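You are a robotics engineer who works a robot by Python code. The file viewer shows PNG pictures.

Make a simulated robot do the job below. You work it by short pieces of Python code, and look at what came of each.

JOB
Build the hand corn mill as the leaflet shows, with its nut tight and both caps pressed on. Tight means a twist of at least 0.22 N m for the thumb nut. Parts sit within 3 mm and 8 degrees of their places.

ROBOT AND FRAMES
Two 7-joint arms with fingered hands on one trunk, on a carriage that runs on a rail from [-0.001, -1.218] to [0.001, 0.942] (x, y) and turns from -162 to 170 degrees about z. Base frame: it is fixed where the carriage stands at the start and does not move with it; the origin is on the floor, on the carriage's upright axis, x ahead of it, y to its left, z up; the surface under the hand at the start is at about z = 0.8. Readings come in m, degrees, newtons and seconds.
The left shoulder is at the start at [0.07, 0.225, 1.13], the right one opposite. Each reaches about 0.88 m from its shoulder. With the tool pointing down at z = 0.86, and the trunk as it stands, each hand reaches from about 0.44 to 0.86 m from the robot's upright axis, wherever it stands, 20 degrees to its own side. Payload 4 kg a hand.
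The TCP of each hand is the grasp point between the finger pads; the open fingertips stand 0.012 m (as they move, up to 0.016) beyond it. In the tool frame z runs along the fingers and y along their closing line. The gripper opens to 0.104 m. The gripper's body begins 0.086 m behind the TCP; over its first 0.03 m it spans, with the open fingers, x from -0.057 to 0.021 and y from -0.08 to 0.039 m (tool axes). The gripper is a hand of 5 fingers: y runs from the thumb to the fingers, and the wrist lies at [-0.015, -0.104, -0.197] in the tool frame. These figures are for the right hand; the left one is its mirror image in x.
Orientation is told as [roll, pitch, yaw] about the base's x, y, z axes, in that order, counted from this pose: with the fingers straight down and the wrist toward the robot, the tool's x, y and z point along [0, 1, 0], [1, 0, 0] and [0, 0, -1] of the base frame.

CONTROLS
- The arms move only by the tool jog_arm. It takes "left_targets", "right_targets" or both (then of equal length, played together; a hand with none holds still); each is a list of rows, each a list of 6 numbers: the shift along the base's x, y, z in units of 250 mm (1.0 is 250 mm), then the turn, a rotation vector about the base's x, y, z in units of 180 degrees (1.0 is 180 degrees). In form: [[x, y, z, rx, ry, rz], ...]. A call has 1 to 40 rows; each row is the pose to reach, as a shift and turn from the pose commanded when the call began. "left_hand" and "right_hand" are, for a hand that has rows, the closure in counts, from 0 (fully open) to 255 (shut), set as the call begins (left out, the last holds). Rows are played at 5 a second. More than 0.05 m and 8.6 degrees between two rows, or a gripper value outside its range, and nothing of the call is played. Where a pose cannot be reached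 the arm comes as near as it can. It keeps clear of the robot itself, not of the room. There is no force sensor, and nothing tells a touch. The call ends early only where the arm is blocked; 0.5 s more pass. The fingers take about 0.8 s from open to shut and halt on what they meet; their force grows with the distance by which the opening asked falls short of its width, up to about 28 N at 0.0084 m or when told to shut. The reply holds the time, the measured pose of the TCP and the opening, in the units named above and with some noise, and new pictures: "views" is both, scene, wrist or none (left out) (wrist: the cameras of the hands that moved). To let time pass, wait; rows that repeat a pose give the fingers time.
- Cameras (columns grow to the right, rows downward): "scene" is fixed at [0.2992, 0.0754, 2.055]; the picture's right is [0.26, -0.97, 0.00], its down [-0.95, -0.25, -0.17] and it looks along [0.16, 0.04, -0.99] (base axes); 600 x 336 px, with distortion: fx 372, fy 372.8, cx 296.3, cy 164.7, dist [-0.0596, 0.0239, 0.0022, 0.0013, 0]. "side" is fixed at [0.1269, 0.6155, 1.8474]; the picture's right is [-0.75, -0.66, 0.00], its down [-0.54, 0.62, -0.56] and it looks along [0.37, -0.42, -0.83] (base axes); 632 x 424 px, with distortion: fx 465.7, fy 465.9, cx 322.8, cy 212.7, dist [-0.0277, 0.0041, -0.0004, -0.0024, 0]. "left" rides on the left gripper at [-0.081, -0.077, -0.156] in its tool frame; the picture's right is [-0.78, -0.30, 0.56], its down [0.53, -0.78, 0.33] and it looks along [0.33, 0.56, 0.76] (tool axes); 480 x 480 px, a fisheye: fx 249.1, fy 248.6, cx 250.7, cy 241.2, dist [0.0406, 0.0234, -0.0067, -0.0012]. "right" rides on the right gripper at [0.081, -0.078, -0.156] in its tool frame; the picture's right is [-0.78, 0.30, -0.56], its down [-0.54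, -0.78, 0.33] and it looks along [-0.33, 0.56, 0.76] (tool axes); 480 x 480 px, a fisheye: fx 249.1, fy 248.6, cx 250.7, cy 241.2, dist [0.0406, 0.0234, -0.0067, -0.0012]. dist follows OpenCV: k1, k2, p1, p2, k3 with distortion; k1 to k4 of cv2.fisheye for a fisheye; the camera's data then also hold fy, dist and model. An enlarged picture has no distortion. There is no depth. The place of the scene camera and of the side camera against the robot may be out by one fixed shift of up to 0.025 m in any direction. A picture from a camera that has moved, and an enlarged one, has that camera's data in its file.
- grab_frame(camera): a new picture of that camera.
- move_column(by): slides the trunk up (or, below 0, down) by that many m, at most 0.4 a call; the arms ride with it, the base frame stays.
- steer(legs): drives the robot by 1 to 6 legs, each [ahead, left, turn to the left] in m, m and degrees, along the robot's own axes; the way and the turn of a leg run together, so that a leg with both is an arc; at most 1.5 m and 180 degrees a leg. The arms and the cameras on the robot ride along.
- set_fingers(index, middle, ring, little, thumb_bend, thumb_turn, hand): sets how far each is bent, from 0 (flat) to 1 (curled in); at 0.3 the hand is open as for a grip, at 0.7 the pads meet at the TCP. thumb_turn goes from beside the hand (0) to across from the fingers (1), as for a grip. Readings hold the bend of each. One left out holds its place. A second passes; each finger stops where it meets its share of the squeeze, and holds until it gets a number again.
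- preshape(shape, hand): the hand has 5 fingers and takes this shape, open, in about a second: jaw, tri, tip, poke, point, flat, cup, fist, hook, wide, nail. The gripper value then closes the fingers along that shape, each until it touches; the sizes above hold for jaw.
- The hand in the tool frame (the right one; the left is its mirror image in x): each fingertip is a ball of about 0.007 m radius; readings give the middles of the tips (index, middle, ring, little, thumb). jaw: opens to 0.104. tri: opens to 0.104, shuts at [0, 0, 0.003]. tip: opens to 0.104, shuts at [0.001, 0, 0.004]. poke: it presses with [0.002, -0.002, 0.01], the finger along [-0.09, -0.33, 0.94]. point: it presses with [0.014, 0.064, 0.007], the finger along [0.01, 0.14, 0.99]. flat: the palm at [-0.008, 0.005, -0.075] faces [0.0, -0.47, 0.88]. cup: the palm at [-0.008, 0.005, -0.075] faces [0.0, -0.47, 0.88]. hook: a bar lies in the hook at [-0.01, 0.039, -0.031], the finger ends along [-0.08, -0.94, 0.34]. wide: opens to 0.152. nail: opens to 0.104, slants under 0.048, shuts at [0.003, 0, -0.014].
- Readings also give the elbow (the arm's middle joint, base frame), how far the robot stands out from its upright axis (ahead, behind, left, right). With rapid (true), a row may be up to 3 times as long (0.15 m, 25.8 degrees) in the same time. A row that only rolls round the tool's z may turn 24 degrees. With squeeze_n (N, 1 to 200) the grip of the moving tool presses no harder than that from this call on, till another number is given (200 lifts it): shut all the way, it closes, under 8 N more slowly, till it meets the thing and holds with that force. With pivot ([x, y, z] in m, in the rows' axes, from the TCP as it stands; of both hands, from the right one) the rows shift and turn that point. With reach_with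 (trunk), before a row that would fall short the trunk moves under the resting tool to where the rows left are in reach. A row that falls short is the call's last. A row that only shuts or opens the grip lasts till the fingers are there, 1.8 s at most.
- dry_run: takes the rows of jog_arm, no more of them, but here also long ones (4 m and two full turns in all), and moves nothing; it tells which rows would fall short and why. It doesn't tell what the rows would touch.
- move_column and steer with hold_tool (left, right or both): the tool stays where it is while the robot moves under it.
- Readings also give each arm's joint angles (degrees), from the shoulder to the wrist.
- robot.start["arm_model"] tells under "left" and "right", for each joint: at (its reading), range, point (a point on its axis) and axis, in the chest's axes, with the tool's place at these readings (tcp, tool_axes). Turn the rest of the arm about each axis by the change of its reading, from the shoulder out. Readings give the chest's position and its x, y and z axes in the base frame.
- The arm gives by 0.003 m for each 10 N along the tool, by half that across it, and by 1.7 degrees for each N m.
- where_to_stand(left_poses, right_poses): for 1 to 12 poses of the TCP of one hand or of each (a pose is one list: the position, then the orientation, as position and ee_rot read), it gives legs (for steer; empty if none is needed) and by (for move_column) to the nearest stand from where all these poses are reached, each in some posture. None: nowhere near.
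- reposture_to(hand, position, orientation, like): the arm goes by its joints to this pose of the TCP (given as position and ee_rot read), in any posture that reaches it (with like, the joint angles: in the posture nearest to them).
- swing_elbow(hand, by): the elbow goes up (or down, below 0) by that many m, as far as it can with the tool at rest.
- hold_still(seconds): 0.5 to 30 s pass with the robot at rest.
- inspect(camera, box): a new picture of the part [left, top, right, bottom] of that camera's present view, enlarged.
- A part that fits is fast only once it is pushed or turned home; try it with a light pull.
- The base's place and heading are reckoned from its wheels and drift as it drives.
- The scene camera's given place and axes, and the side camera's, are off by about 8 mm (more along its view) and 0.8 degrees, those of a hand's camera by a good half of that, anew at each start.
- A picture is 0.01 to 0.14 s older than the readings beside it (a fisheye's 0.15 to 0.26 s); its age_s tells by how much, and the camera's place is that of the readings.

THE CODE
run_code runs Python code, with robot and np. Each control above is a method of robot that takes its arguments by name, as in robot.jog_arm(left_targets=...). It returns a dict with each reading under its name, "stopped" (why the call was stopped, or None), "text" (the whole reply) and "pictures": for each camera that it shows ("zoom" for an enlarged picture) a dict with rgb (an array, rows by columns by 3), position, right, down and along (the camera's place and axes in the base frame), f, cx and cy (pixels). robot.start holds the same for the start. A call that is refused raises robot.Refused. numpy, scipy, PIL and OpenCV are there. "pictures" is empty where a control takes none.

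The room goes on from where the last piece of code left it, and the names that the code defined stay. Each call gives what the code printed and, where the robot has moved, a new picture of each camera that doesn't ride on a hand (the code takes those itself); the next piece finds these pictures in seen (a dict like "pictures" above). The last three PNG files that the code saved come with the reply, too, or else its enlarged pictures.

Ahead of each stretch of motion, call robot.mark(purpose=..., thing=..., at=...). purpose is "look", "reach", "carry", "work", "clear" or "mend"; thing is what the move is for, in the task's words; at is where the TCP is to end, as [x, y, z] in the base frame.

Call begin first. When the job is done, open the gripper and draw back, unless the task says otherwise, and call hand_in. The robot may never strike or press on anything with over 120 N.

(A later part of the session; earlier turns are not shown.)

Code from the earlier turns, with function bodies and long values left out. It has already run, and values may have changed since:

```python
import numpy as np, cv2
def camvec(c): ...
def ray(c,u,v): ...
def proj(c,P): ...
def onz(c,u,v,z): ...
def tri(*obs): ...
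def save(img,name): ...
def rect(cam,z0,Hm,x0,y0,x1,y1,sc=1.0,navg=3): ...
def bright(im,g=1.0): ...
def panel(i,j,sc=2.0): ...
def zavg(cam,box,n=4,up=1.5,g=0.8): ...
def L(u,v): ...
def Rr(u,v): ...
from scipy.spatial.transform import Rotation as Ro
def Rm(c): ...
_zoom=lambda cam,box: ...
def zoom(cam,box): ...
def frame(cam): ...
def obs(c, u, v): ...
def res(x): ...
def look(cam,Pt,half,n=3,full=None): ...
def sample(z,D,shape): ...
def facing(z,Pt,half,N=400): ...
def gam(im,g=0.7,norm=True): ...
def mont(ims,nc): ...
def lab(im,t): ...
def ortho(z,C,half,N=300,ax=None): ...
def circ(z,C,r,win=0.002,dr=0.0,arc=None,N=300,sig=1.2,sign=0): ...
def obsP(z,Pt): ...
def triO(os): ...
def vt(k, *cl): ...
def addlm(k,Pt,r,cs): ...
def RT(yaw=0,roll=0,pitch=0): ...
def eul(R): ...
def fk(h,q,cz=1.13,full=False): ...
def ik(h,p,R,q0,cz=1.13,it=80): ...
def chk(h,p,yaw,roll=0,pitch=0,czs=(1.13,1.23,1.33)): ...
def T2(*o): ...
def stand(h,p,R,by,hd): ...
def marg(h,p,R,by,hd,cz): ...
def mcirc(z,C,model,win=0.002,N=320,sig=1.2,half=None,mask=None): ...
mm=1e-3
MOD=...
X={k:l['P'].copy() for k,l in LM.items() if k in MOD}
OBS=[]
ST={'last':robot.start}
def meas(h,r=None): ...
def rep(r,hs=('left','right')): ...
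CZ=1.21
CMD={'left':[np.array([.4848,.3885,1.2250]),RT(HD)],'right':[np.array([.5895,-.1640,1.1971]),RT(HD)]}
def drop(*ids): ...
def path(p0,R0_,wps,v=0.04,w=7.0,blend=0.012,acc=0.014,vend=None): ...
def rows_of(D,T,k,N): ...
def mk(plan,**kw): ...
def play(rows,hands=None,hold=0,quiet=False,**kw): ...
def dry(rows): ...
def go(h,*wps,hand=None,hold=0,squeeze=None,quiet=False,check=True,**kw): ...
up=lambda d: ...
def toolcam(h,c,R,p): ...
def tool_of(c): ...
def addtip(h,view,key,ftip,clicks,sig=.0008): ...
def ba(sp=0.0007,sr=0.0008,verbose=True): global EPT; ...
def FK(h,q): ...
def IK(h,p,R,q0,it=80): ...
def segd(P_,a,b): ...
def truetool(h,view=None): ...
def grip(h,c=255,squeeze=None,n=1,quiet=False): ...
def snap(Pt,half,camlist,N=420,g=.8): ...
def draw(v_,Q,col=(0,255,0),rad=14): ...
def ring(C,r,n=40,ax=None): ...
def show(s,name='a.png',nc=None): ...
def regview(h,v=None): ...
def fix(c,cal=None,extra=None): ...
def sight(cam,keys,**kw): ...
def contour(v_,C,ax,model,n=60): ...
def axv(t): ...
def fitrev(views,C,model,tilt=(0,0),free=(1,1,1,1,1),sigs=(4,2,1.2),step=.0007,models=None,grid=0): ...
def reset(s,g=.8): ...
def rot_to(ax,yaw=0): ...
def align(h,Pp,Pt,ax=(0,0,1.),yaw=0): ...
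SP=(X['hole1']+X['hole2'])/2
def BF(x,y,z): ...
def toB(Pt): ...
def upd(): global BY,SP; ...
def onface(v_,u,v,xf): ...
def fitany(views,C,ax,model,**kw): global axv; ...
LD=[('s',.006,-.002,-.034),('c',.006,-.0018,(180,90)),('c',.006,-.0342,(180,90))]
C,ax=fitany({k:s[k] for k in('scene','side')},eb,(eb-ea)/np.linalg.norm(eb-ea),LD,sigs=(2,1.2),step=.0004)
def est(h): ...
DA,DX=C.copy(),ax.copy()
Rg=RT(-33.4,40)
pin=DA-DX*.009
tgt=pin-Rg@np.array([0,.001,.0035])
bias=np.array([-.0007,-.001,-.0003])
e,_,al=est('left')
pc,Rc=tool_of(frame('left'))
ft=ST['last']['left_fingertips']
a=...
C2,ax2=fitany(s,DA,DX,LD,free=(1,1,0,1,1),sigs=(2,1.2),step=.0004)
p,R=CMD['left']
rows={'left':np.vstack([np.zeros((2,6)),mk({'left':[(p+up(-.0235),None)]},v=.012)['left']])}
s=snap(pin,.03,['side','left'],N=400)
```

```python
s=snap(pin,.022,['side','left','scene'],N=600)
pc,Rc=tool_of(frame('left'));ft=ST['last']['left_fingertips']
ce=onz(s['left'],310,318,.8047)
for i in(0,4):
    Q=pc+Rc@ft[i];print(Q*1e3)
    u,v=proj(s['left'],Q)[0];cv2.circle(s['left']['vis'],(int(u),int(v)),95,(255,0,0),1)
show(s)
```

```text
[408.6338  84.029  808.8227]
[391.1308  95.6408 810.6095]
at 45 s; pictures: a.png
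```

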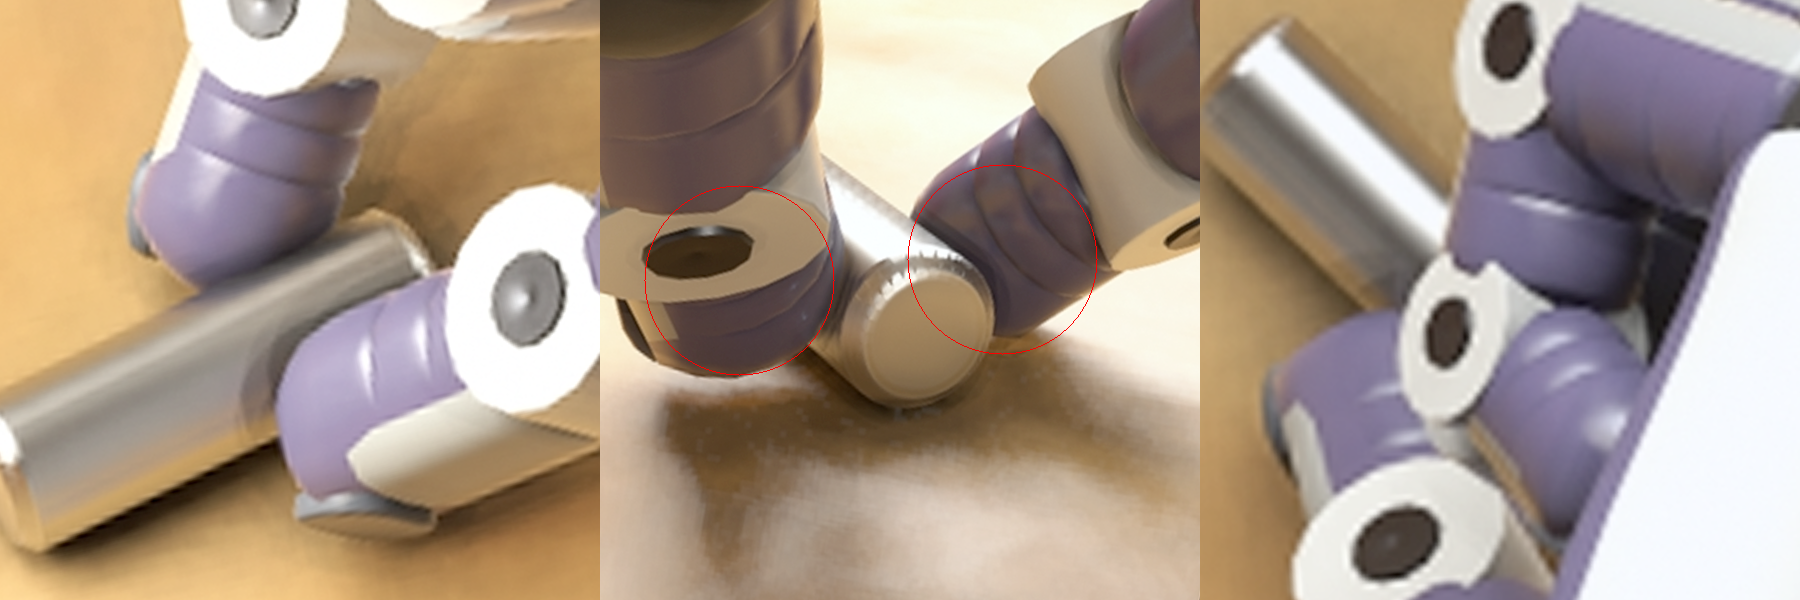

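```python
p,R=CMD['left']
play({'left':np.vstack([np.zeros((1,6)),mk({'left':[(p+up(-.003),None)]},v=.003)['left']])},{'left':210},squeeze_n=7)
grip('left',255,7,n=6)
s=snap(pin,.022,['side','left'],N=450)
pc,Rc=tool_of(frame('left'));ft=ST['last']['left_fingertips']
for i in(0,4): print((est('left')[0]+Rc@ft[i])*1e3)
show(s)
```

```text
t=46.3 left p [399.2  86.4 810.1] rot [40.1, -0.5, -33.2] err [-0.7 -1.8  2.4] [-0.2 -0.5  0.2] open 0.02 q [  49   10 -101  112   -6  -91   36] el [0.2  0.36 0.98]
t=47.6 left p [399.1  86.1 810.3] rot [40.1, -0.6, -33.2] err [-0.8 -2.1  2.6] [-0.2 -0.6  0.2] open 0.0158 q [  49   10 -101  112   -7  -91   36] el [0.2  0.36 0.98]
  tips [0.0004, 0.0138, 0.0028] [-0.0003, -0.0085, 0.0008] [0.64, 1.0, 1.0, 1.0, 0.65, 1.0]
[412.681   80.0645 808.5027]
[393.0105  90.7489 809.3354]
at 48 s; pictures: scene, side, a.png
```

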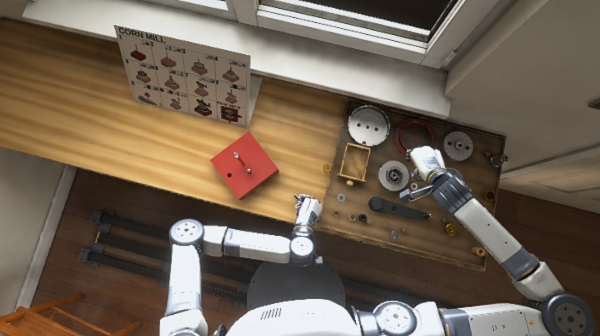

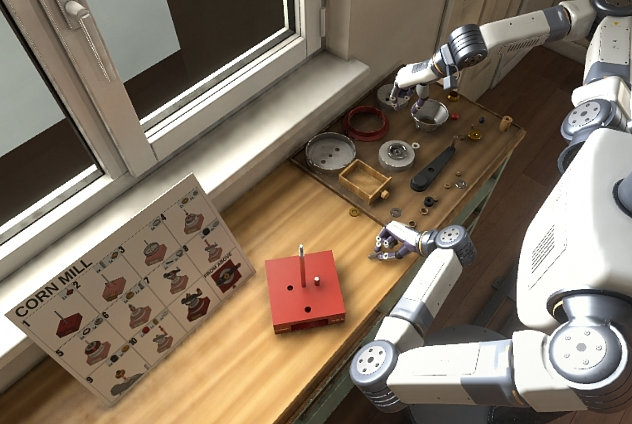

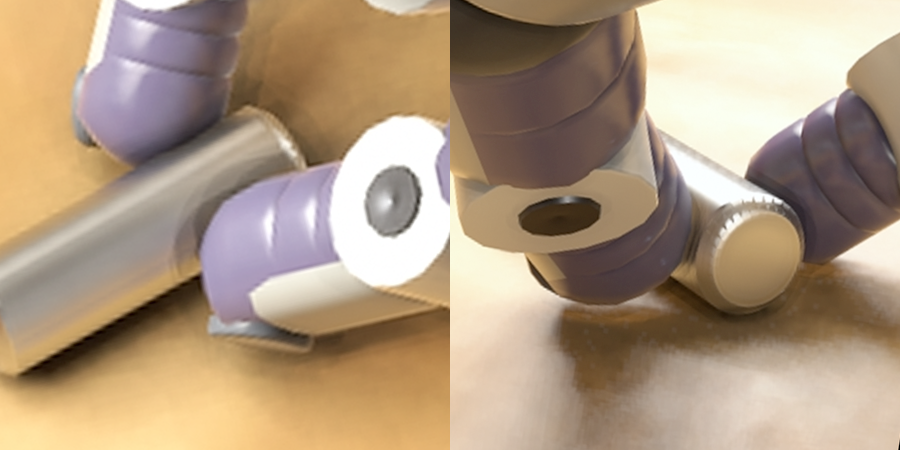

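```python
p,R=CMD['left']
go('left',(p+up(.028),None),v=.008)
print(ST['last']['left_fingertips'][0::4])
s=snap(pin+up(.022)-DX*.008,.03,['side','left'],N=450);show(s)
```

```text
t=48.9 left p [399.1  86.3 836. ] rot [39.9, 0.0, -33.1] err [-0.8 -1.9  0.3] [-0.1  0.1  0.3] open 0.011 q [ 51   9 -99 115  -3 -94  35] el [0.21 0.37 0.99]
[[-0.0009, 0.0103, 0.0026], [-0.0005, -0.0076, 0.0024]]
at 49 s; pictures: scene, side, a.png
```

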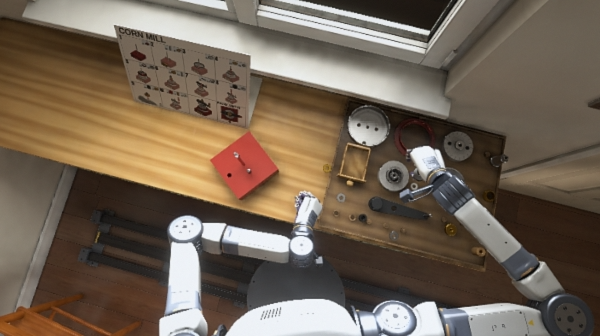

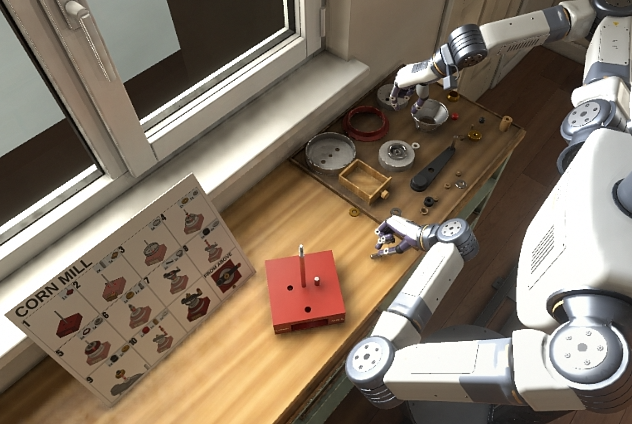

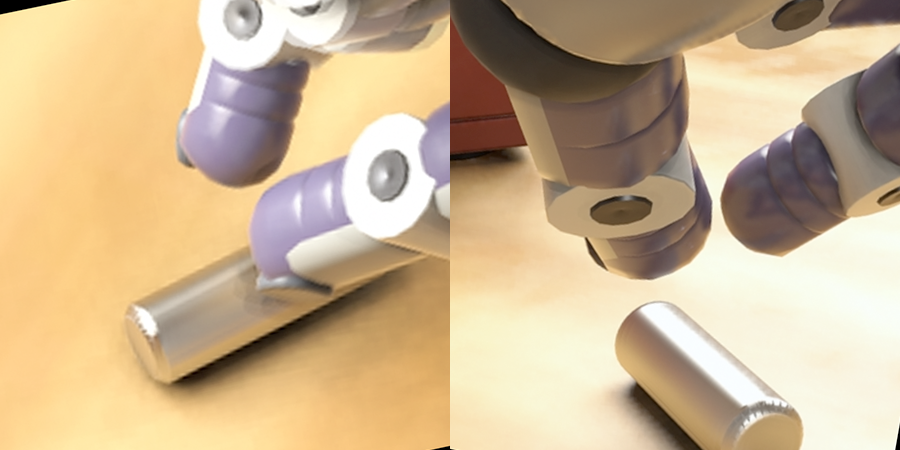

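```python
s=snap(DA-DX*.018,.04,['side'],N=480)
ea=onz(s['side'],*proj(s['side'],DA-DX*.036)[0],.8047)
reset(s)
import itertools
best=None
C2,ax2=fitany(s,DA+[.002,-.002,0],DX,[('s',.006,-.02,-.034),('c',.006,-.0342,(180,90))],free=(1,1,0,0,0),sigs=(3,1.2),step=.0006,grid=.004);print((C2-DA)*1e3)
show(s)
p,R=CMD['left'];dl=C2-DA;dl-=DX*(dl@DX)
pt=np.r_[tgt[:2]+dl[:2]+[.0005,.001],.8100];print(pt,p)
play({'left':np.vstack([np.zeros((2,6)),mk({'left':[(pt,None)]},v=.012)['left']])},{'left':195},hold=1,squeeze_n=12)
print(est('left')[0]*1e3)
```

```text
[-1.9791 -5.2893  0.    ]
[0.4008 0.0875 0.81  ] [0.3999 0.0882 0.8357]
t=51.2 left p [399.1  88.5 810.6] rot [39.9, -0.1, -33.0] err [-1.7  1.   0.6] [-0.1 -0.   0.4] open 0.0219 q [  49   10 -101  112   -6  -92   36] el [0.2  0.36 0.98]
[399.5692  87.2764 810.2121]
at 51 s; pictures: scene, side, a.png
```

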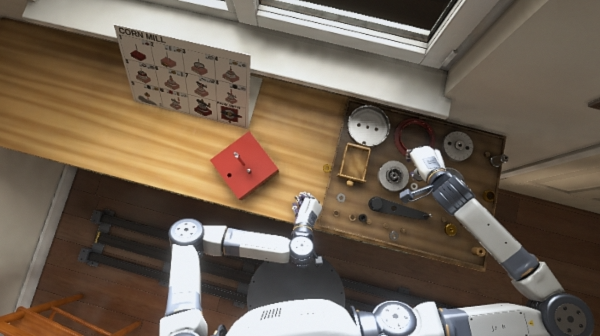

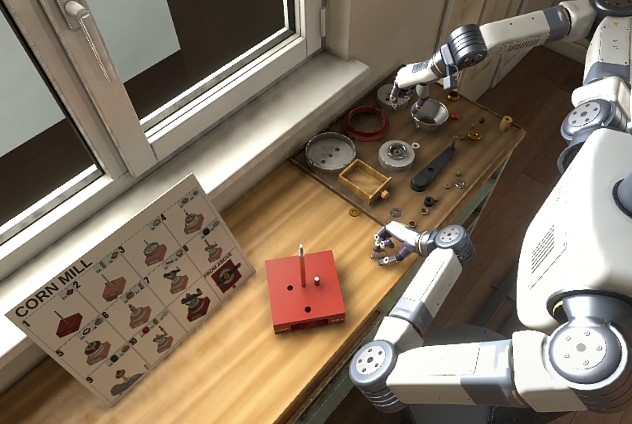

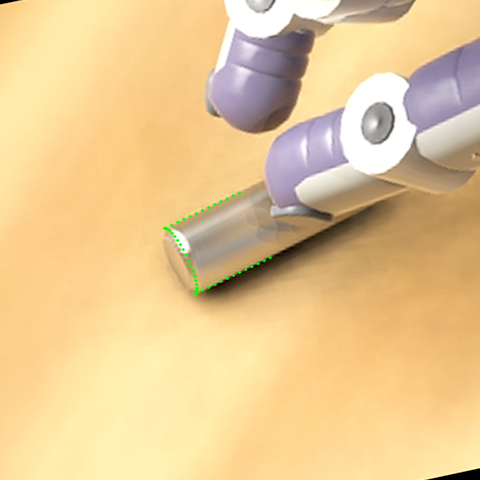

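```python
s=snap(pin,.03,['side','left'],N=500)
DA2=C2.copy()
pc,Rc=tool_of(frame('left'));ft=ST['last']['left_fingertips']
for k,v_ in s.items(): draw(v_,contour(v_,DA2,DX,LD+[('c',.0042,0)],30)[0])
show(s)
```

```text
at 51 s; pictures: a.png
```

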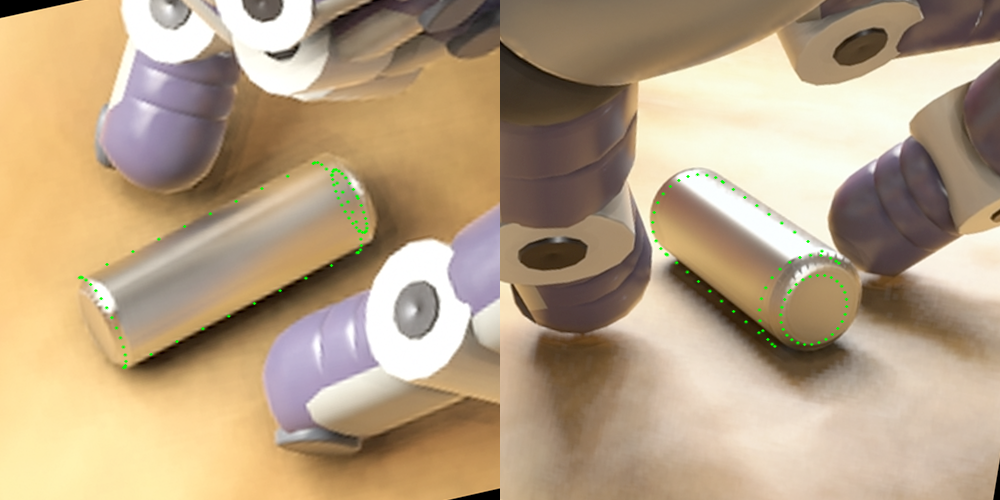

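```python
p,R=CMD['left']
go('left',(p+DX*.004+up(.0003),RT(-32,40)),v=.004,check=False)
grip('left',255,12,n=5)
p,R=CMD['left']
go('left',(p+up(.028),None),v=.008)
print(ST['last']['left_fingertips'][0::4],ST['last']['left_bend'])
s=snap(pin+up(.022)-DX*.004,.03,['side','left'],N=450);show(s)
```

```text
t=52.1 left p [396.7  82.5 810.5] rot [40.2, -0.2, -31.8] err [-1.8 -1.6  0.2] [ 0.1 -0.3  0.2] open 0.0263 q [  48    8 -101  111   -7  -93   36] el [0.2  0.36 0.98]
t=53.6 left p [397.7  82.2 812.5] rot [40.2, -0.4, -31.9] err [-0.8 -1.9  2.2] [-0.  -0.4  0.1] open 0.0067 q [  48    8 -101  112   -7  -93   36] el [0.2  0.36 0.98]
  tips [-0.0005, 0.01, 0.0036] [-0.0004, -0.0092, 0.0022] [0.67, 0.96, 0.98, 0.99, 0.68, 1.0]
t=54.9 left p [397.6  84.  838.3] rot [40.1, -0.1, -31.9] err [-0.9 -0.1 -0. ] [ 0.  -0.1  0.1] open 0.0067 q [ 50   8 -99 115  -4 -96  35] el [0.21 0.36 0.99]
[[-0.0005, 0.01, 0.0036], [0.0002, -0.011, 0.0026]] [0.67, 1.0, 1.0, 1.0, 0.67, 1.0]
at 55 s; pictures: scene, side, a.png
```

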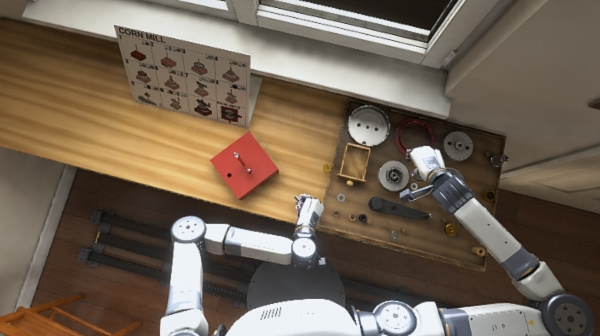

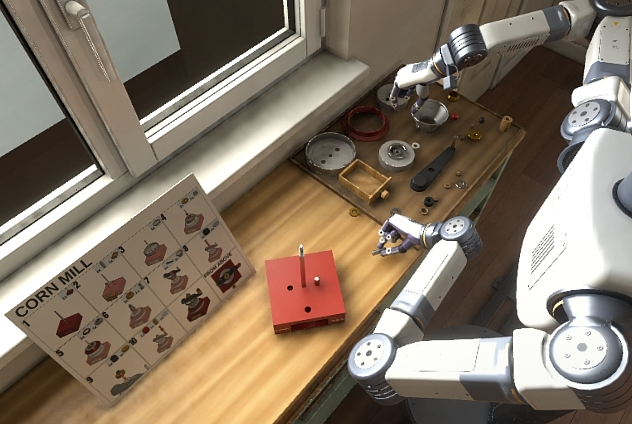

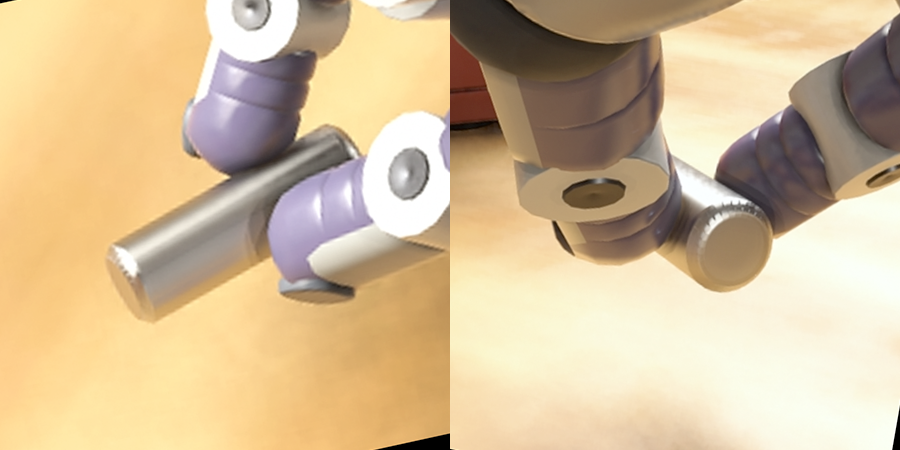

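```python
def handpts(h,op=.012,shape='tip'):
    o=op/2+.005;caps=[]
    def chain(*pp):
        for (a,ra),(b,rb) in zip(pp[:-1],pp[1:]): caps.append((np.array(a),ra,np.array(b),rb))
    zt=.004 if shape!='nail' else -.004
    fing=lambda x,xm,dz=0:chain(((x,o,zt+dz),.007),((x+.15*(xm-x),.012+o*.85,-.013+dz),.009),((x+.5*(xm-x),.028+o*.5,-.037+dz*.6),.010),((xm,.026,-.078),.011))
    fing(0 if shape in('tip','nail') else .006,.013)
    chain(((0,-o,zt-.001),.008),((0,-.013-o*.85,-.014),.010),((0,-.032-o*.4,-.045),.014),((.003,-.035,-.09),.02))
    for i,(x,xm) in enumerate(((-.009,-.007),(-.026,-.027),(-.041,-.046))):
        if shape=='jaw' or (shape=='tri' and i==0): fing(x-.002,xm,(0,-.004,-.018)[i])
        else: chain(((x,-.005,-.047-.007*i),.007),((x,.005,-.031-.006*i),.009),((xm,.028,-.038-.004*i),.01),((xm,.026,-.08),.011))
    for x in(.008,-.015,-.042): chain(((x,.022,-.084),.014),((x*.7-.005,-.035,-.118),.02))
    chain(((-.015,-.05,-.135),.035),((-.015,-.104,-.197),.05));chain(((.02,-.08,-.165),.012),((.07,-.085,-.168),.012));chain(((.087,-.087,-.168),.025),((.087,-.088,-.169),.025))
    Q=np.vstack([np.c_[np.linspace(a,b,6),np.linspace(ra,rb,6)] for a,ra,b,rb in caps])
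    if h=='left': Q[:,0]*=-1
    return Q
def cyl(Q,c,r,z0,z1):
    dr=np.hypot(Q[:,0]-c[0],Q[:,1]-c[1])-r;dz=np.maximum(z0-Q[:,2],Q[:,2]-z1)
    return np.where((dr<0)&(dz<0),np.maximum(dr,dz),np.hypot(np.maximum(dr,0),np.maximum(dz,0)))
def box(Q,lo,hi):
    d=np.maximum(np.array(lo)-Q,Q-np.array(hi));return np.linalg.norm(np.maximum(d,0),axis=1)+np.minimum(d.max(1),0)
OBST={'spindle':lambda Q:cyl(Q,SP,.005,.8,1.041),'base':lambda Q:box(toB(Q),[-.08,-.08,-.07],[.08,.08,0]),'table':lambda Q:box(Q,[.325,-.56,.6],[.9,1.,.80]),
 'wall':lambda Q:.795-Q[:,0],'sill':lambda Q:box(Q,[.735,-.29,.94],[.9,1.,.99]),'leaflet':lambda Q:np.min([box(Q,[.565+t*.17,.30,.8+t*.28],[.8,.76,.82+t*.28]) for t in np.linspace(0,1,15)],0),
 'dowel1':lambda Q:cyl(Q,X['hole1'],.006,.8,.886)}
def clear(h,rows,op=.012,shape='tip',skip=(),p0=None):
    H=handpts(h,op,shape);p,R=p0 or CMD[h];best={}
    x=np.vstack([np.zeros(6),rows[h]]);x=np.stack([np.interp(np.arange(0,len(x)-.9,.25),np.arange(len(x)),x[:,i]) for i in range(6)],1)
    for j,row in enumerate(x):
        Q=p+row[:3]*.25+H[:,:3]@(Ro.from_rotvec(row[3:]*np.pi).as_matrix()@R).T
        for k,f in OBST.items():
            if k in skip: continue
            d=f(Q)-H[:,3];i=d.argmin()
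            if k not in best or d[i]<best[k][0]: best[k]=(d[i],j/4,i)
    print('clear mm:',{k:(int(v[0]*1e3),v[1],np.round(H[v[2],:3]*1e3).astype(int).tolist()) for k,v in best.items() if v[0]<.04},'rows',len(rows[h]))
    return min(v[0] for v in best.values())
p,R=CMD['left']
Rp=RT(-20,-46)
wps=[([.40,.11,.90],RT(-20,15)),([.395,.22,.935],RT(-5,-15)),([.40,.31,.93],RT(0,-35)),([.45,.345,.915],RT(-12,-44)),(X['hole2']+[0,.003,.04],Rp)]
rows=mk({'left':wps},v=.035);clear('left',rows);print(dry(rows))
```

```text
clear mm: {'spindle': (17, 17.0, [0, -11, 3]), 'base': (29, 17.0, [0, -11, 3]), 'table': (28, 0.0, [0, -11, 3])} rows 17
True
at 55 s; pictures: scene, side
```

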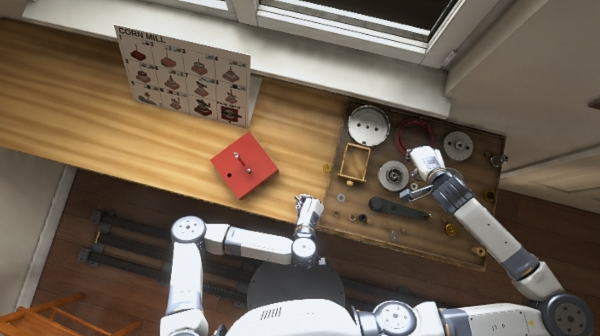

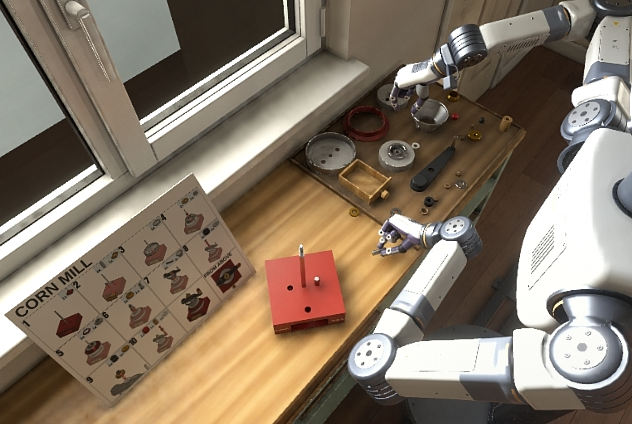

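```python
robot.mark(purpose='carry',thing='second dowel pin',at=(X['hole2']+up(.018)).tolist())
play(rows,hold=1);print(ST['last']['left_fingertips'][0::4])
MOD['d1top']=[(4.2*mm,0),(6*mm,-1.8*mm)];X['d1top']=X['hole1']+up(.024)
ims=sight('left','hole2 chute d1top stip')+sight('scene','d1top',win=.002,minq=1.3)+sight('side','d1top',win=.002,minq=1.3)
s=snap(X['hole2']+up(.025),.035,['left','scene','side'],N=510)
save(np.vstack([mont(ims,9),mont([v['vis'] for v in s.values()],3)]),'a.png')
```

```text
t=58.8 left p [485.8 315.1 900.1] rot [-45.9, 0.0, -20.0] err [-1.  -3.5 -0.8] [ 0.1 -0.  -0. ] open 0.0001 q [ 45  32 -40  72 100 -73 -11] el [0.12 0.47 1.01]
[[-0.0012, 0.0032, 0.0039], [0.0017, -0.0043, 0.0028]]
at 59 s; pictures: scene, side, a.png
```

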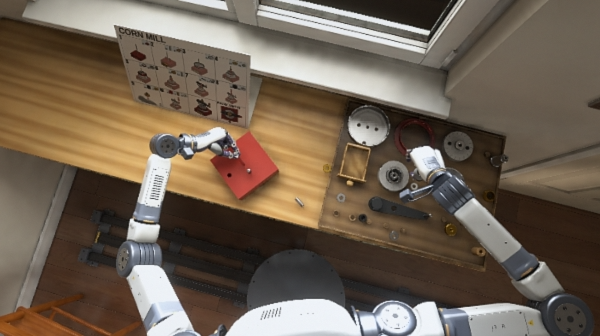

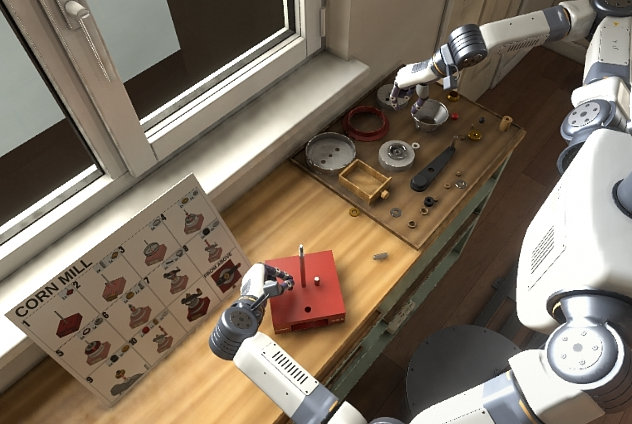

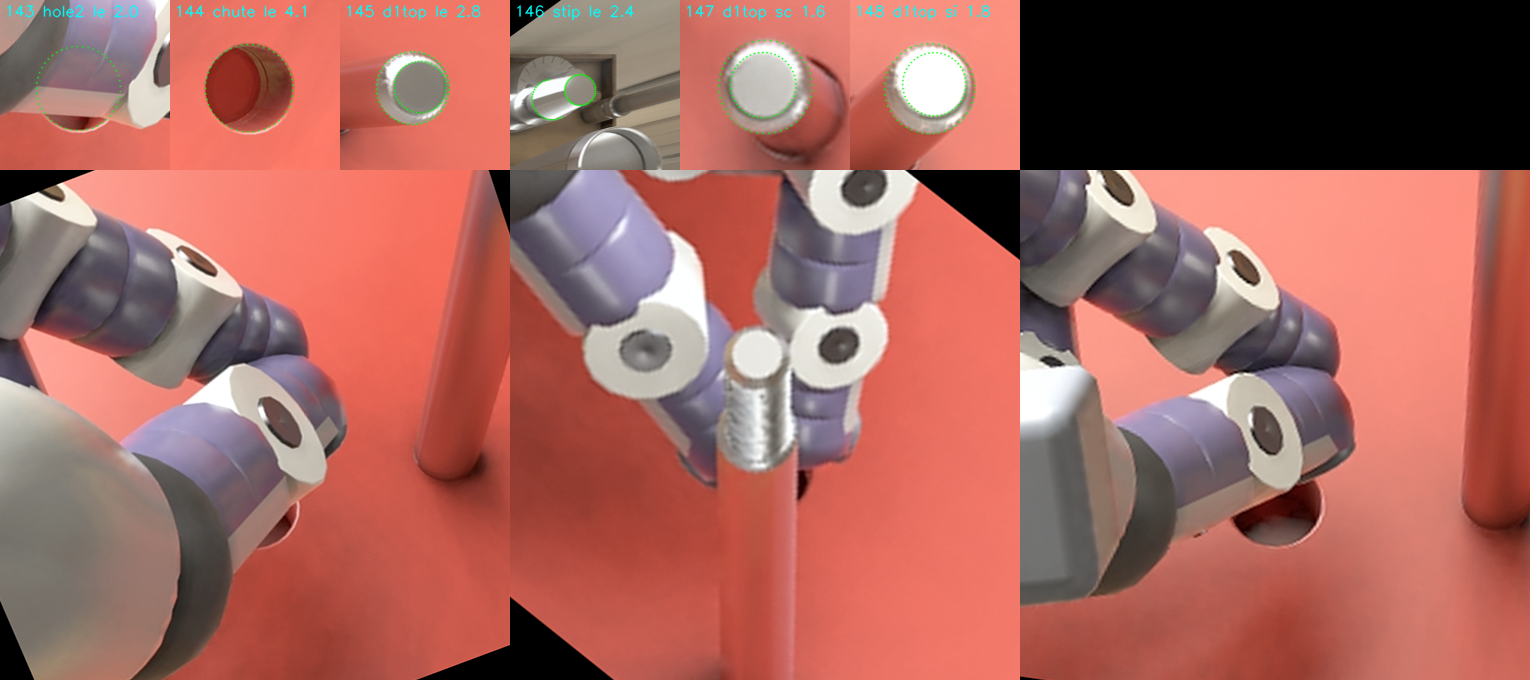

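```python
drop(143);OBS[146]['s']=3
for i in (131,132,133,134,135,136,138): OBS[i]['s']=OBS[i].get('s',2)*2
ba(verbose=False);upd();print(SP,X['stip'],X['wash1'],X['brassw'])
s=snap(np.array([.393,.085,.806]),.04,['scene','side'],N=480);show(s)
for yw in(-45,-30,-15):
    q,e,m,el=IK('right',[.39,.09,.80],RT(yw),[45,29,-72,122,14,-98,101]);print(yw,np.round(q),round(e,4),round(m),el)
```

```text
rms mm 0.282 bad []
scene [ 5.86 -5.18  9.2 ] [ 0.257 -0.04   0.664] +- [1.7 1.7 1.3]
side [-1.56  1.38 24.35] [-0.05   0.073 -0.218] +- [1.3 1.4 1.3]
left [ 0.45 -1.02 -2.93] [ 0.201  0.262 -0.168] +- [0.5 0.6 0.7]
right [-0.19  2.21 -9.71] [ 0.059 -0.046  0.319] +- [0.5 0.5 0.6]
[0.4676 0.2913 0.8608] [0.4675 0.291  1.04  ] [ 0.4457 -0.0435  0.8103] [0.5321 0.0247 0.8031]
-45 [  71.   12. -110.  107.   57. -111.  169.] 0.0 3 [ 0.4613 -0.1101  1.0928]
-30 [  70.   14. -111.  112.   47. -109.  157.] 0.0 6 [ 0.4632 -0.1257  1.0893]
-15 [  66.   19. -108.  117.   34. -108.  141.] 0.0 7 [ 0.4594 -0.1564  1.0705]
at 59 s; pictures: a.png
```

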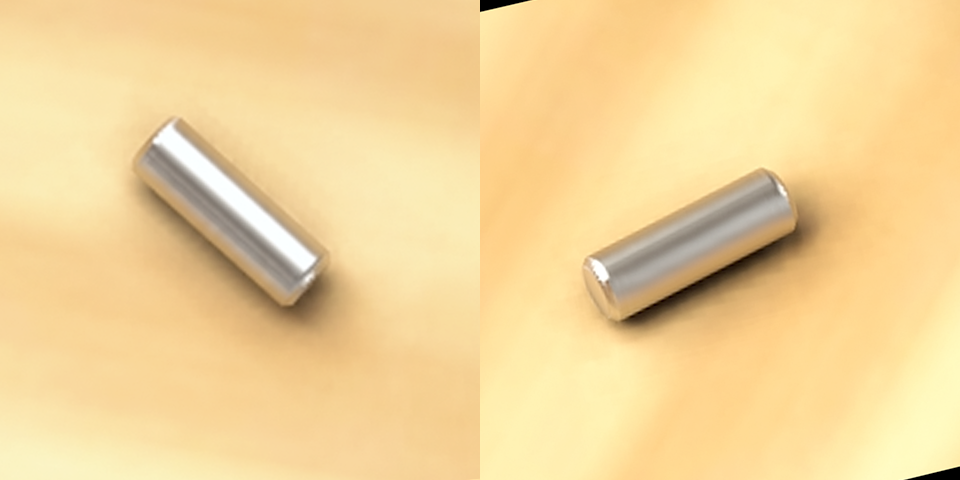

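```python
ea,e_=tri((s['scene'],155,138),(s['side'],596-480,291));eb,e2_=tri((s['scene'],308,283),(s['side'],782-480,197))
C,ax=fitany(s,eb,(eb-ea)/np.linalg.norm(eb-ea),LD,sigs=(2,1.2),step=.0004);DA,DX=C,ax;DX[2]=0;YW=np.degrees(np.arctan2(-ax[1],-ax[0]))-90;print(DA,DX,YW)
robot.mark(purpose='mend',thing='toppled dowel pin',at=(DA-DX*.009).tolist())
r=robot.preshape(shape='nail',hand='right');rep(r,['right']);print(r['right_fingertips'],r['right_bend'])
pin=DA-DX*.009
for yw in(YW,YW+8,YW+15):
    rows=mk({'right':[([.45,0,.94],RT(-5)),(pin+up(.05),RT(yw)),(pin+up(-.015),None),(pin+up(.05),None)]});print(yw,dry(rows))
```

```text
[0.3873 0.0719 0.8052] [-0.5547 -0.8313  0.    ] -33.71438087067269
t=59.7 right p [ 559.5 -199.9  996.7] rot [-0.2, 0.0, 24.9] err [-0.5  0.1 -3.3] [-0.2 -0.1 -0.1] open 0.0969 q [ 41  98 -47 127  70 -50  38] el [ 0.27 -0.5   1.24]
[[-0.0001, 0.0565, 0.0024], [-0.0089, -0.0041, -0.0464], [-0.025, -0.0066, -0.0548], [-0.0374, -0.0077, -0.0625], [0.0007, -0.0592, 0.0021]] [0.31, 0.93, 0.95, 0.96, 0.34, 0.97]
-33.71438087067269 True
-25.71438087067269 True
-18.71438087067269 True
at 60 s; pictures: scene, side
```

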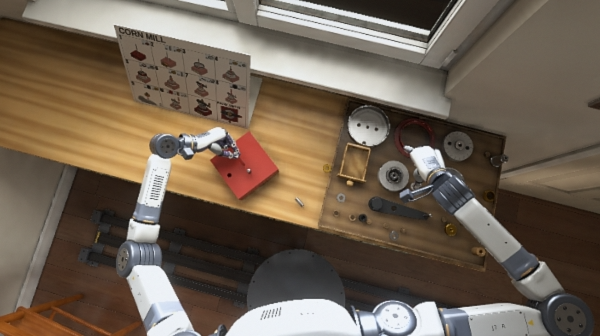

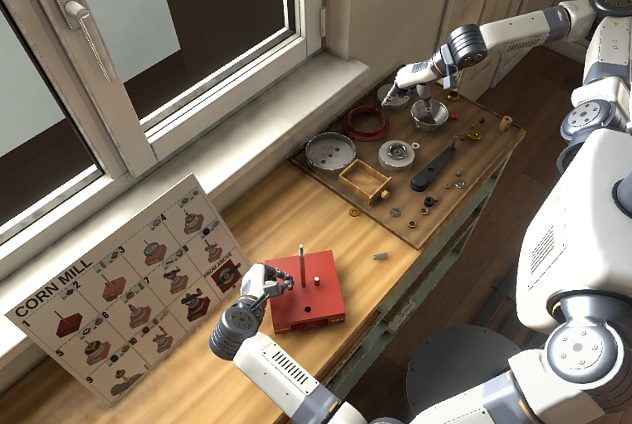

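```python
rows=mk({'right':[([.45,0,.94],RT(-5)),(pin+up(.045),RT(YW+2)),(pin+up(.022),None)]},vend=.004);clear('right',rows,.03,'nail')
play(rows,{'right':198},hold=1);r=ST['last'];print(r['right_fingertips'],r['right_bend'])
e,R,al=est('right');print((np.array(al)-CMD['right'][0])*1e3)
s=snap(pin+up(.02),.04,['right','side'],N=600)
pc,Rc=tool_of(frame('right'));ft=r['right_fingertips']
for k,v_ in s.items():
    draw(v_,contour(v_,DA,DX,LD,30)[0])
    for i in(0,4):
        u,v=proj(v_,(pc if k=='right' else e)+Rc@ft[i])[0];cv2.circle(v_['vis'],(int(u),int(v)),52,(255,0,0),1)
show(s)
```

```text
clear mm: {'table': (24, 15.0, [0, 20, -4])} rows 15
t=65.5 right p [391.9  80.8 826. ] rot [-0.3, -0.2, -31.4] err [-0.4  1.4 -1.2] [-0.4 -0.   0.3] open 0.0242 q [  76   15 -112  116   53 -110  160] el [ 0.48 -0.13  1.12]
[[0.0025, 0.0182, -0.0143], [-0.0089, -0.0041, -0.0464], [-0.025, -0.0066, -0.0548], [-0.0353, -0.0088, -0.0622], [0.0033, -0.0198, -0.015]] [0.72, 0.93, 0.95, 0.96, 0.5, 1.0]
[[ 0.6349  0.4802 -0.4308]
 [-0.4017  1.4298 -1.1951]
 [ 0.2997  0.9077  0.4389]]
at 65 s; pictures: scene, side, a.png
```

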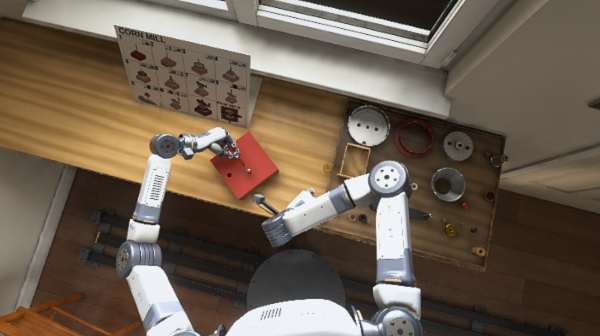

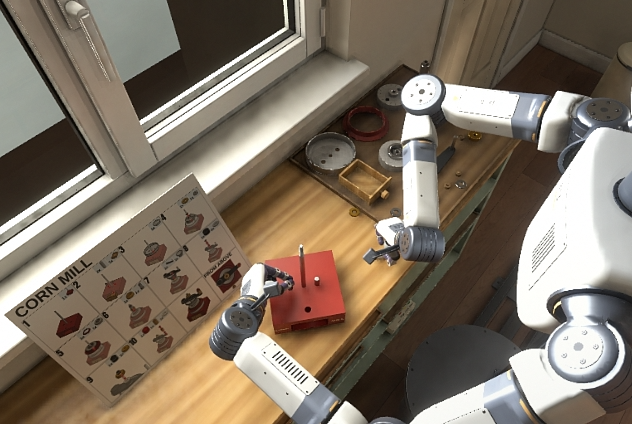

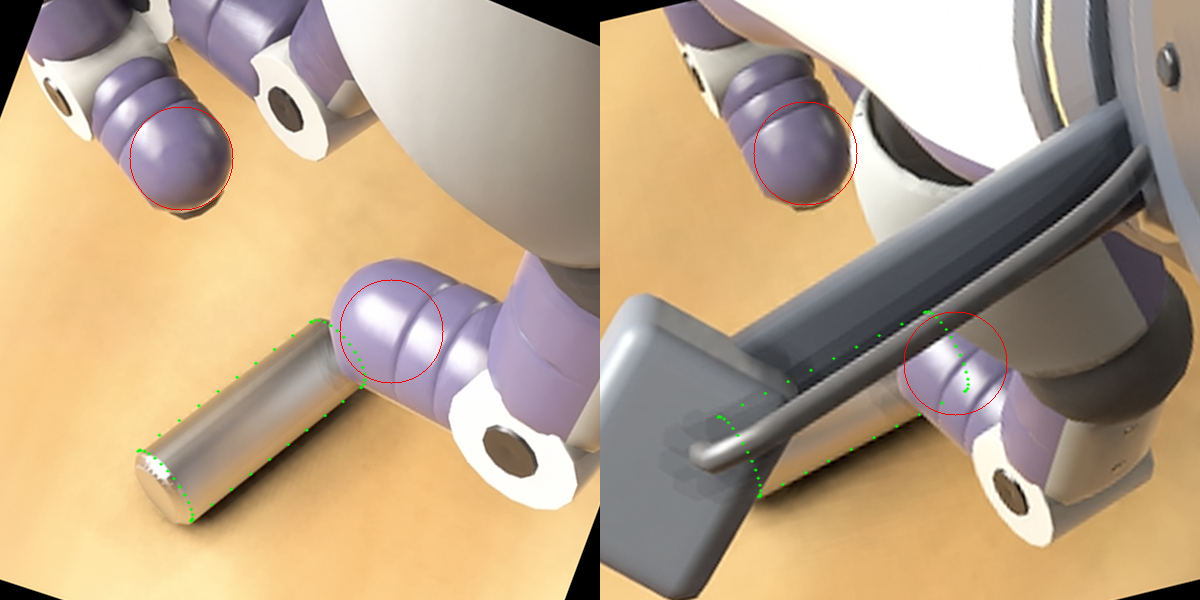

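```python
Rg=RT(YW+1);pin=DA-DX*.0085
NAIL=np.array([.003,-.0008,-.0147])
tgt=np.r_[pin[:2],.800+.0055]-Rg@NAIL-np.array([.0002,.0009,0])
go('right',(tgt+up(.018),Rg),(tgt,Rg),v=.012,blend=.003)
print(ST['last']['right_fingertips'][0::4])
grip('right',255,5,n=7)
s=snap(pin,.03,['right'],N=500);show(s)
```

```text
t=66.5 right p [389.3  74.9 792.5] rot [0.1, -0.2, -32.9] err [-1.6 -0.2  1.7] [-0.  -0.2 -0.2] open 0.0247 q [  73   15 -114  113   51 -107  162] el [ 0.47 -0.13  1.1 ]
[[0.0027, 0.0184, -0.0149], [0.0031, -0.0202, -0.0166]]
t=68.5 right p [389.9  75.6 791.8] rot [0.2, -0.2, -32.8] err [-1.   0.5  1. ] [ 0.1 -0.3 -0.1] open 0.0076 q [  73   15 -114  113   51 -107  162] el [ 0.47 -0.13  1.1 ]
  tips [0.0039, 0.0072, -0.0133] [0.0027, -0.0146, -0.015] [0.76, 0.96, 0.98, 0.99, 0.5, 1.0]
at 68 s; pictures: scene, side, a.png
```

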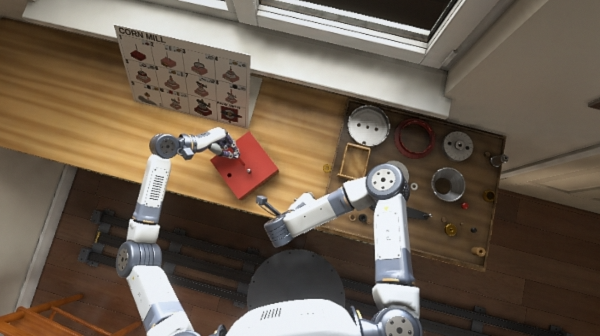

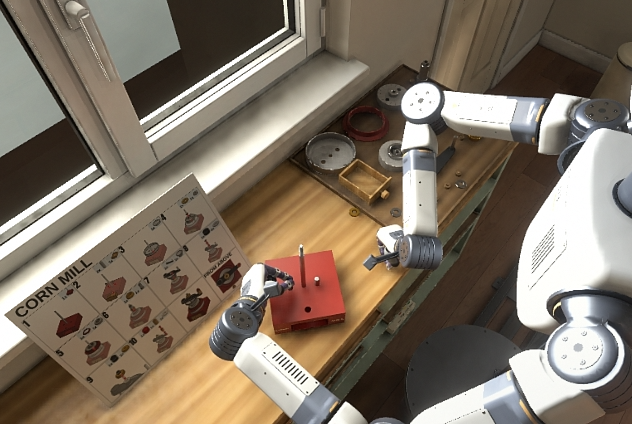

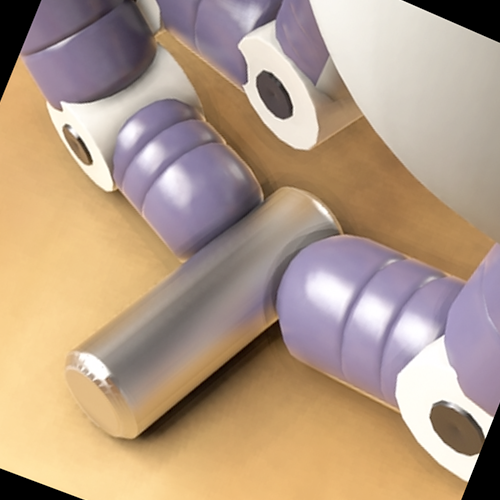

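```python
p,R=CMD['right']
go('right',(p+up(.032),None),v=.008)
print(ST['last']['right_fingertips'][0::4])
s=snap(pin+up(.028)-DX*.006,.03,['right','side'],N=450);show(s)
```

```text
t=69.9 right p [391.1  76.9 822.6] rot [0.1, -0.1, -32.8] err [ 0.2  1.8 -0.2] [ 0.  -0.1 -0.1] open 0.006 q [  76   15 -112  116   54 -109  162] el [ 0.47 -0.13  1.11]
[[0.0038, 0.0071, -0.0126], [0.0027, -0.0146, -0.015]]
at 70 s; pictures: scene, side, a.png
```

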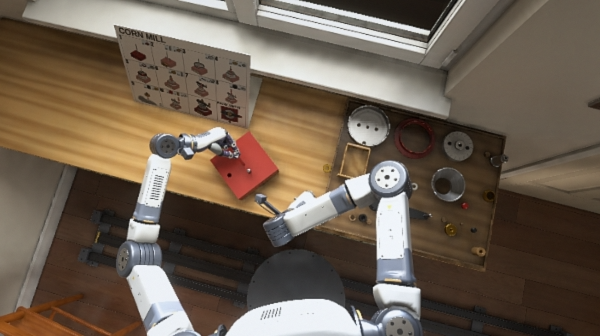

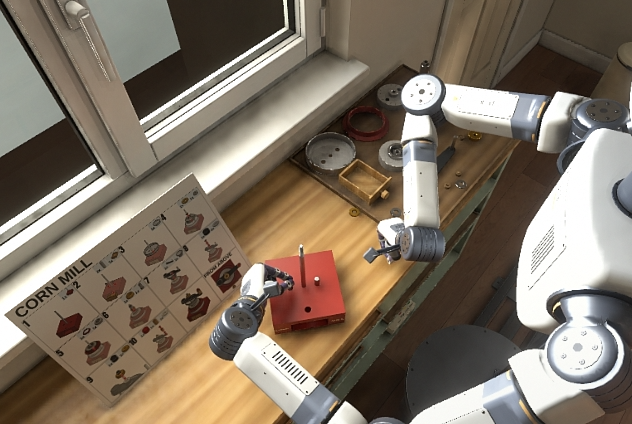

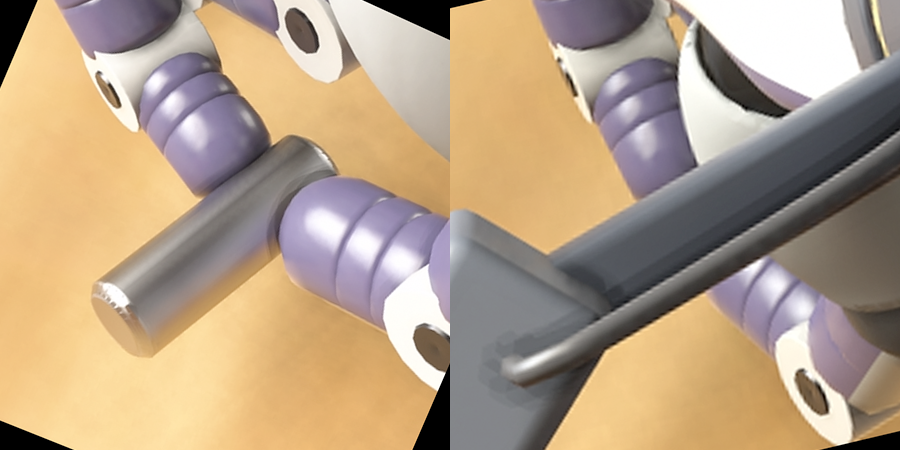

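```python
r=robot.preshape(shape='tri',hand='left');ST['last']=r;print(r['left_fingertips'])
Rh=RT(0,45);ph=np.array([.44,-.03,.885])
dvec=Rh@[1,0,0];tipfree=ph+Rh@np.array([.003+.026,-.0037,-.014]);print(tipfree)
RL=RT(0,-55)
plan={'right':[(CMD['right'][0]+[.01,-.02,.04],RT(-20,10)),(ph,Rh),(ph,Rh)],'left':[([.45,.35,.92],RT(-12,-44)),([.385,.31,.94],RT(0,-40)),([.385,.14,.95],RT(0,-48)),(tipfree+dvec*.03,RL)]}
rows=mk(plan,v=.035);clear('left',rows,.04,'tri');clear('right',rows,.012,'nail');assert dry(rows)
play(rows,{'left':175},hold=1);print(ST['last']['right_fingertips'][0::4],ST['last']['left_fingertips'])
s=snap(tipfree+dvec*.005,.04,['right','left','scene','side'],N=480);show(s)
```

```text
[[-0.007, 0.0536, 0.0049], [0.0102, 0.0492, 0.0037], [0.0253, -0.0067, -0.0573], [0.0358, -0.0068, -0.0654], [0.0002, -0.056, 0.0025]]
[ 0.4363 -0.0194  0.9154]
clear mm: {'spindle': (21, 0.0, [0, -25, 3]), 'base': (22, 0.0, [11, 25, 4])} rows 15
clear mm: {'table': (19, 0.0, [0, 11, -4])} rows 15
t=74.8 right p [441.1 -30.6 884.4] rot [45.1, -0.2, 0.0] err [ 1.1 -0.6 -0.6] [ 0.1 -0.2  0. ] open 0.0059 q [  69   79 -119  139  -21  -44  154] el [ 0.34 -0.46  1.17]
t=74.8 left p [434.4  -2.9 936.2] rot [-55.0, 0.0, -0.2] err [-1.9 -4.7 -0.4] [ 0.  -0.  -0.2] open 0.0334 q [ 27  14 -54 114  39 -53  61] el [0.1  0.36 0.91]
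[[0.0038, 0.0071, -0.0126], [0.0027, -0.0146, -0.015]] [[-0.0078, 0.0226, 0.0033], [0.0094, 0.0229, 0.0044], [0.0247, -0.0069, -0.0551], [0.0364, -0.0077, -0.0615], [0.0, -0.0251, 0.0025]]
at 75 s; pictures: scene, side, a.png
```

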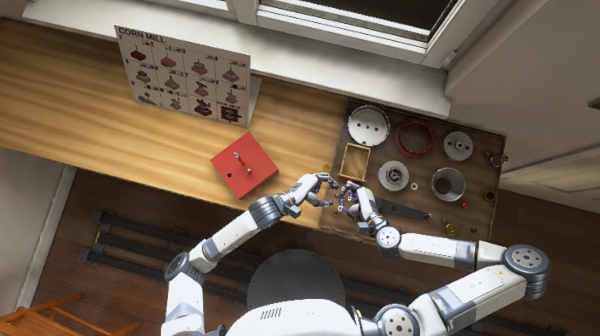

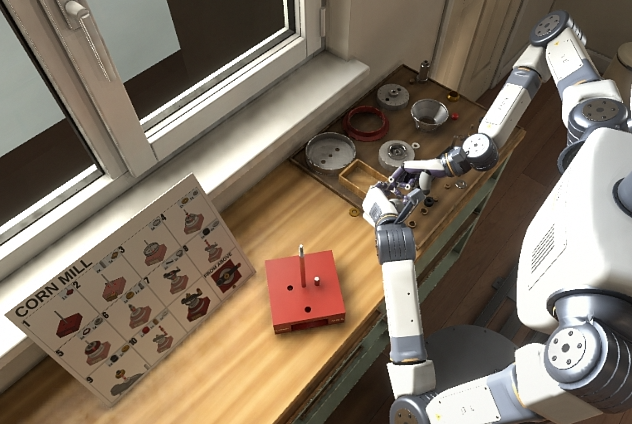

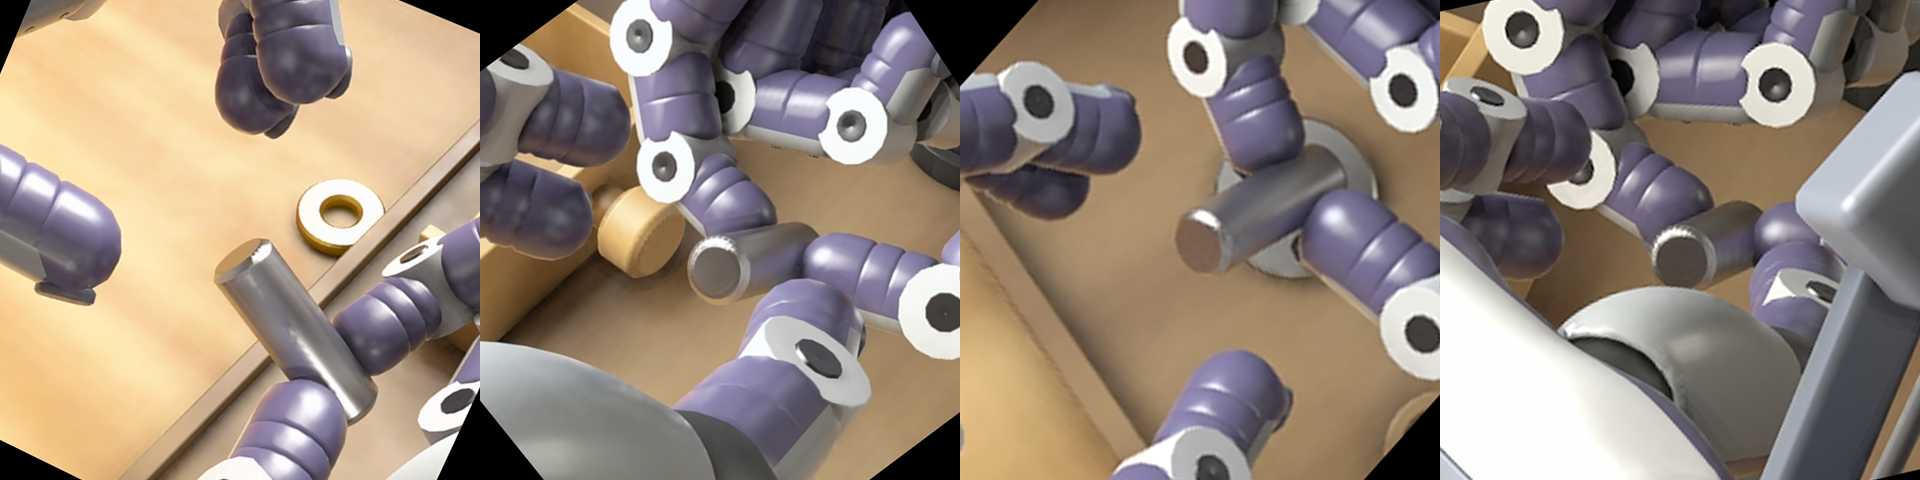

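```python
t0,e=tri((s['right'],239,258),(s['left'],236,270),(s['scene'],237,240),(s['side'],240,260));print(t0,e)
t1,e=tri((s['scene'],237,240),(s['side'],240,260));print(t1,e)
reset(s);C,ax=fitany(s,t0,dvec,[('c',.0042,0),('s',.006,-.003,-.02)],sigs=(2,1.2),step=.0004);print(C,ax)
eL,RLt,al=est('left');print(np.array(al)*1e3);ft=ST['last']['left_fingertips']
for k,v_ in s.items():
    for i in(0,1,4):
        u,v=proj(v_,eL+RLt@ft[i])[0];cv2.circle(v_['vis'],(int(u),int(v)),int(.007*v_['f']/np.linalg.norm(eL+RLt@ft[i]-v_['position'])),(255,0,0),1)
show(s);print('in left tool',RLt.T@(C-eL)*1e3,RLt.T@ax)
```

```text
[ 0.4366 -0.0155  0.9124] [0.0004, 0.0014, 0.0008, 0.0008]
[ 0.4368 -0.0161  0.9129] [0.0004, 0.0004]
[ 0.4362 -0.0151  0.9137] [-0.0698  0.712   0.6987]
[[434.712   -1.4708 934.8368]
 [434.4     -2.9    936.2   ]
 [433.3698  -2.1943 935.9315]]
in left tool [10.5874  2.0564 23.1856] [-0.1636 -0.0705 -0.984 ]
at 75 s; pictures: a.png
```

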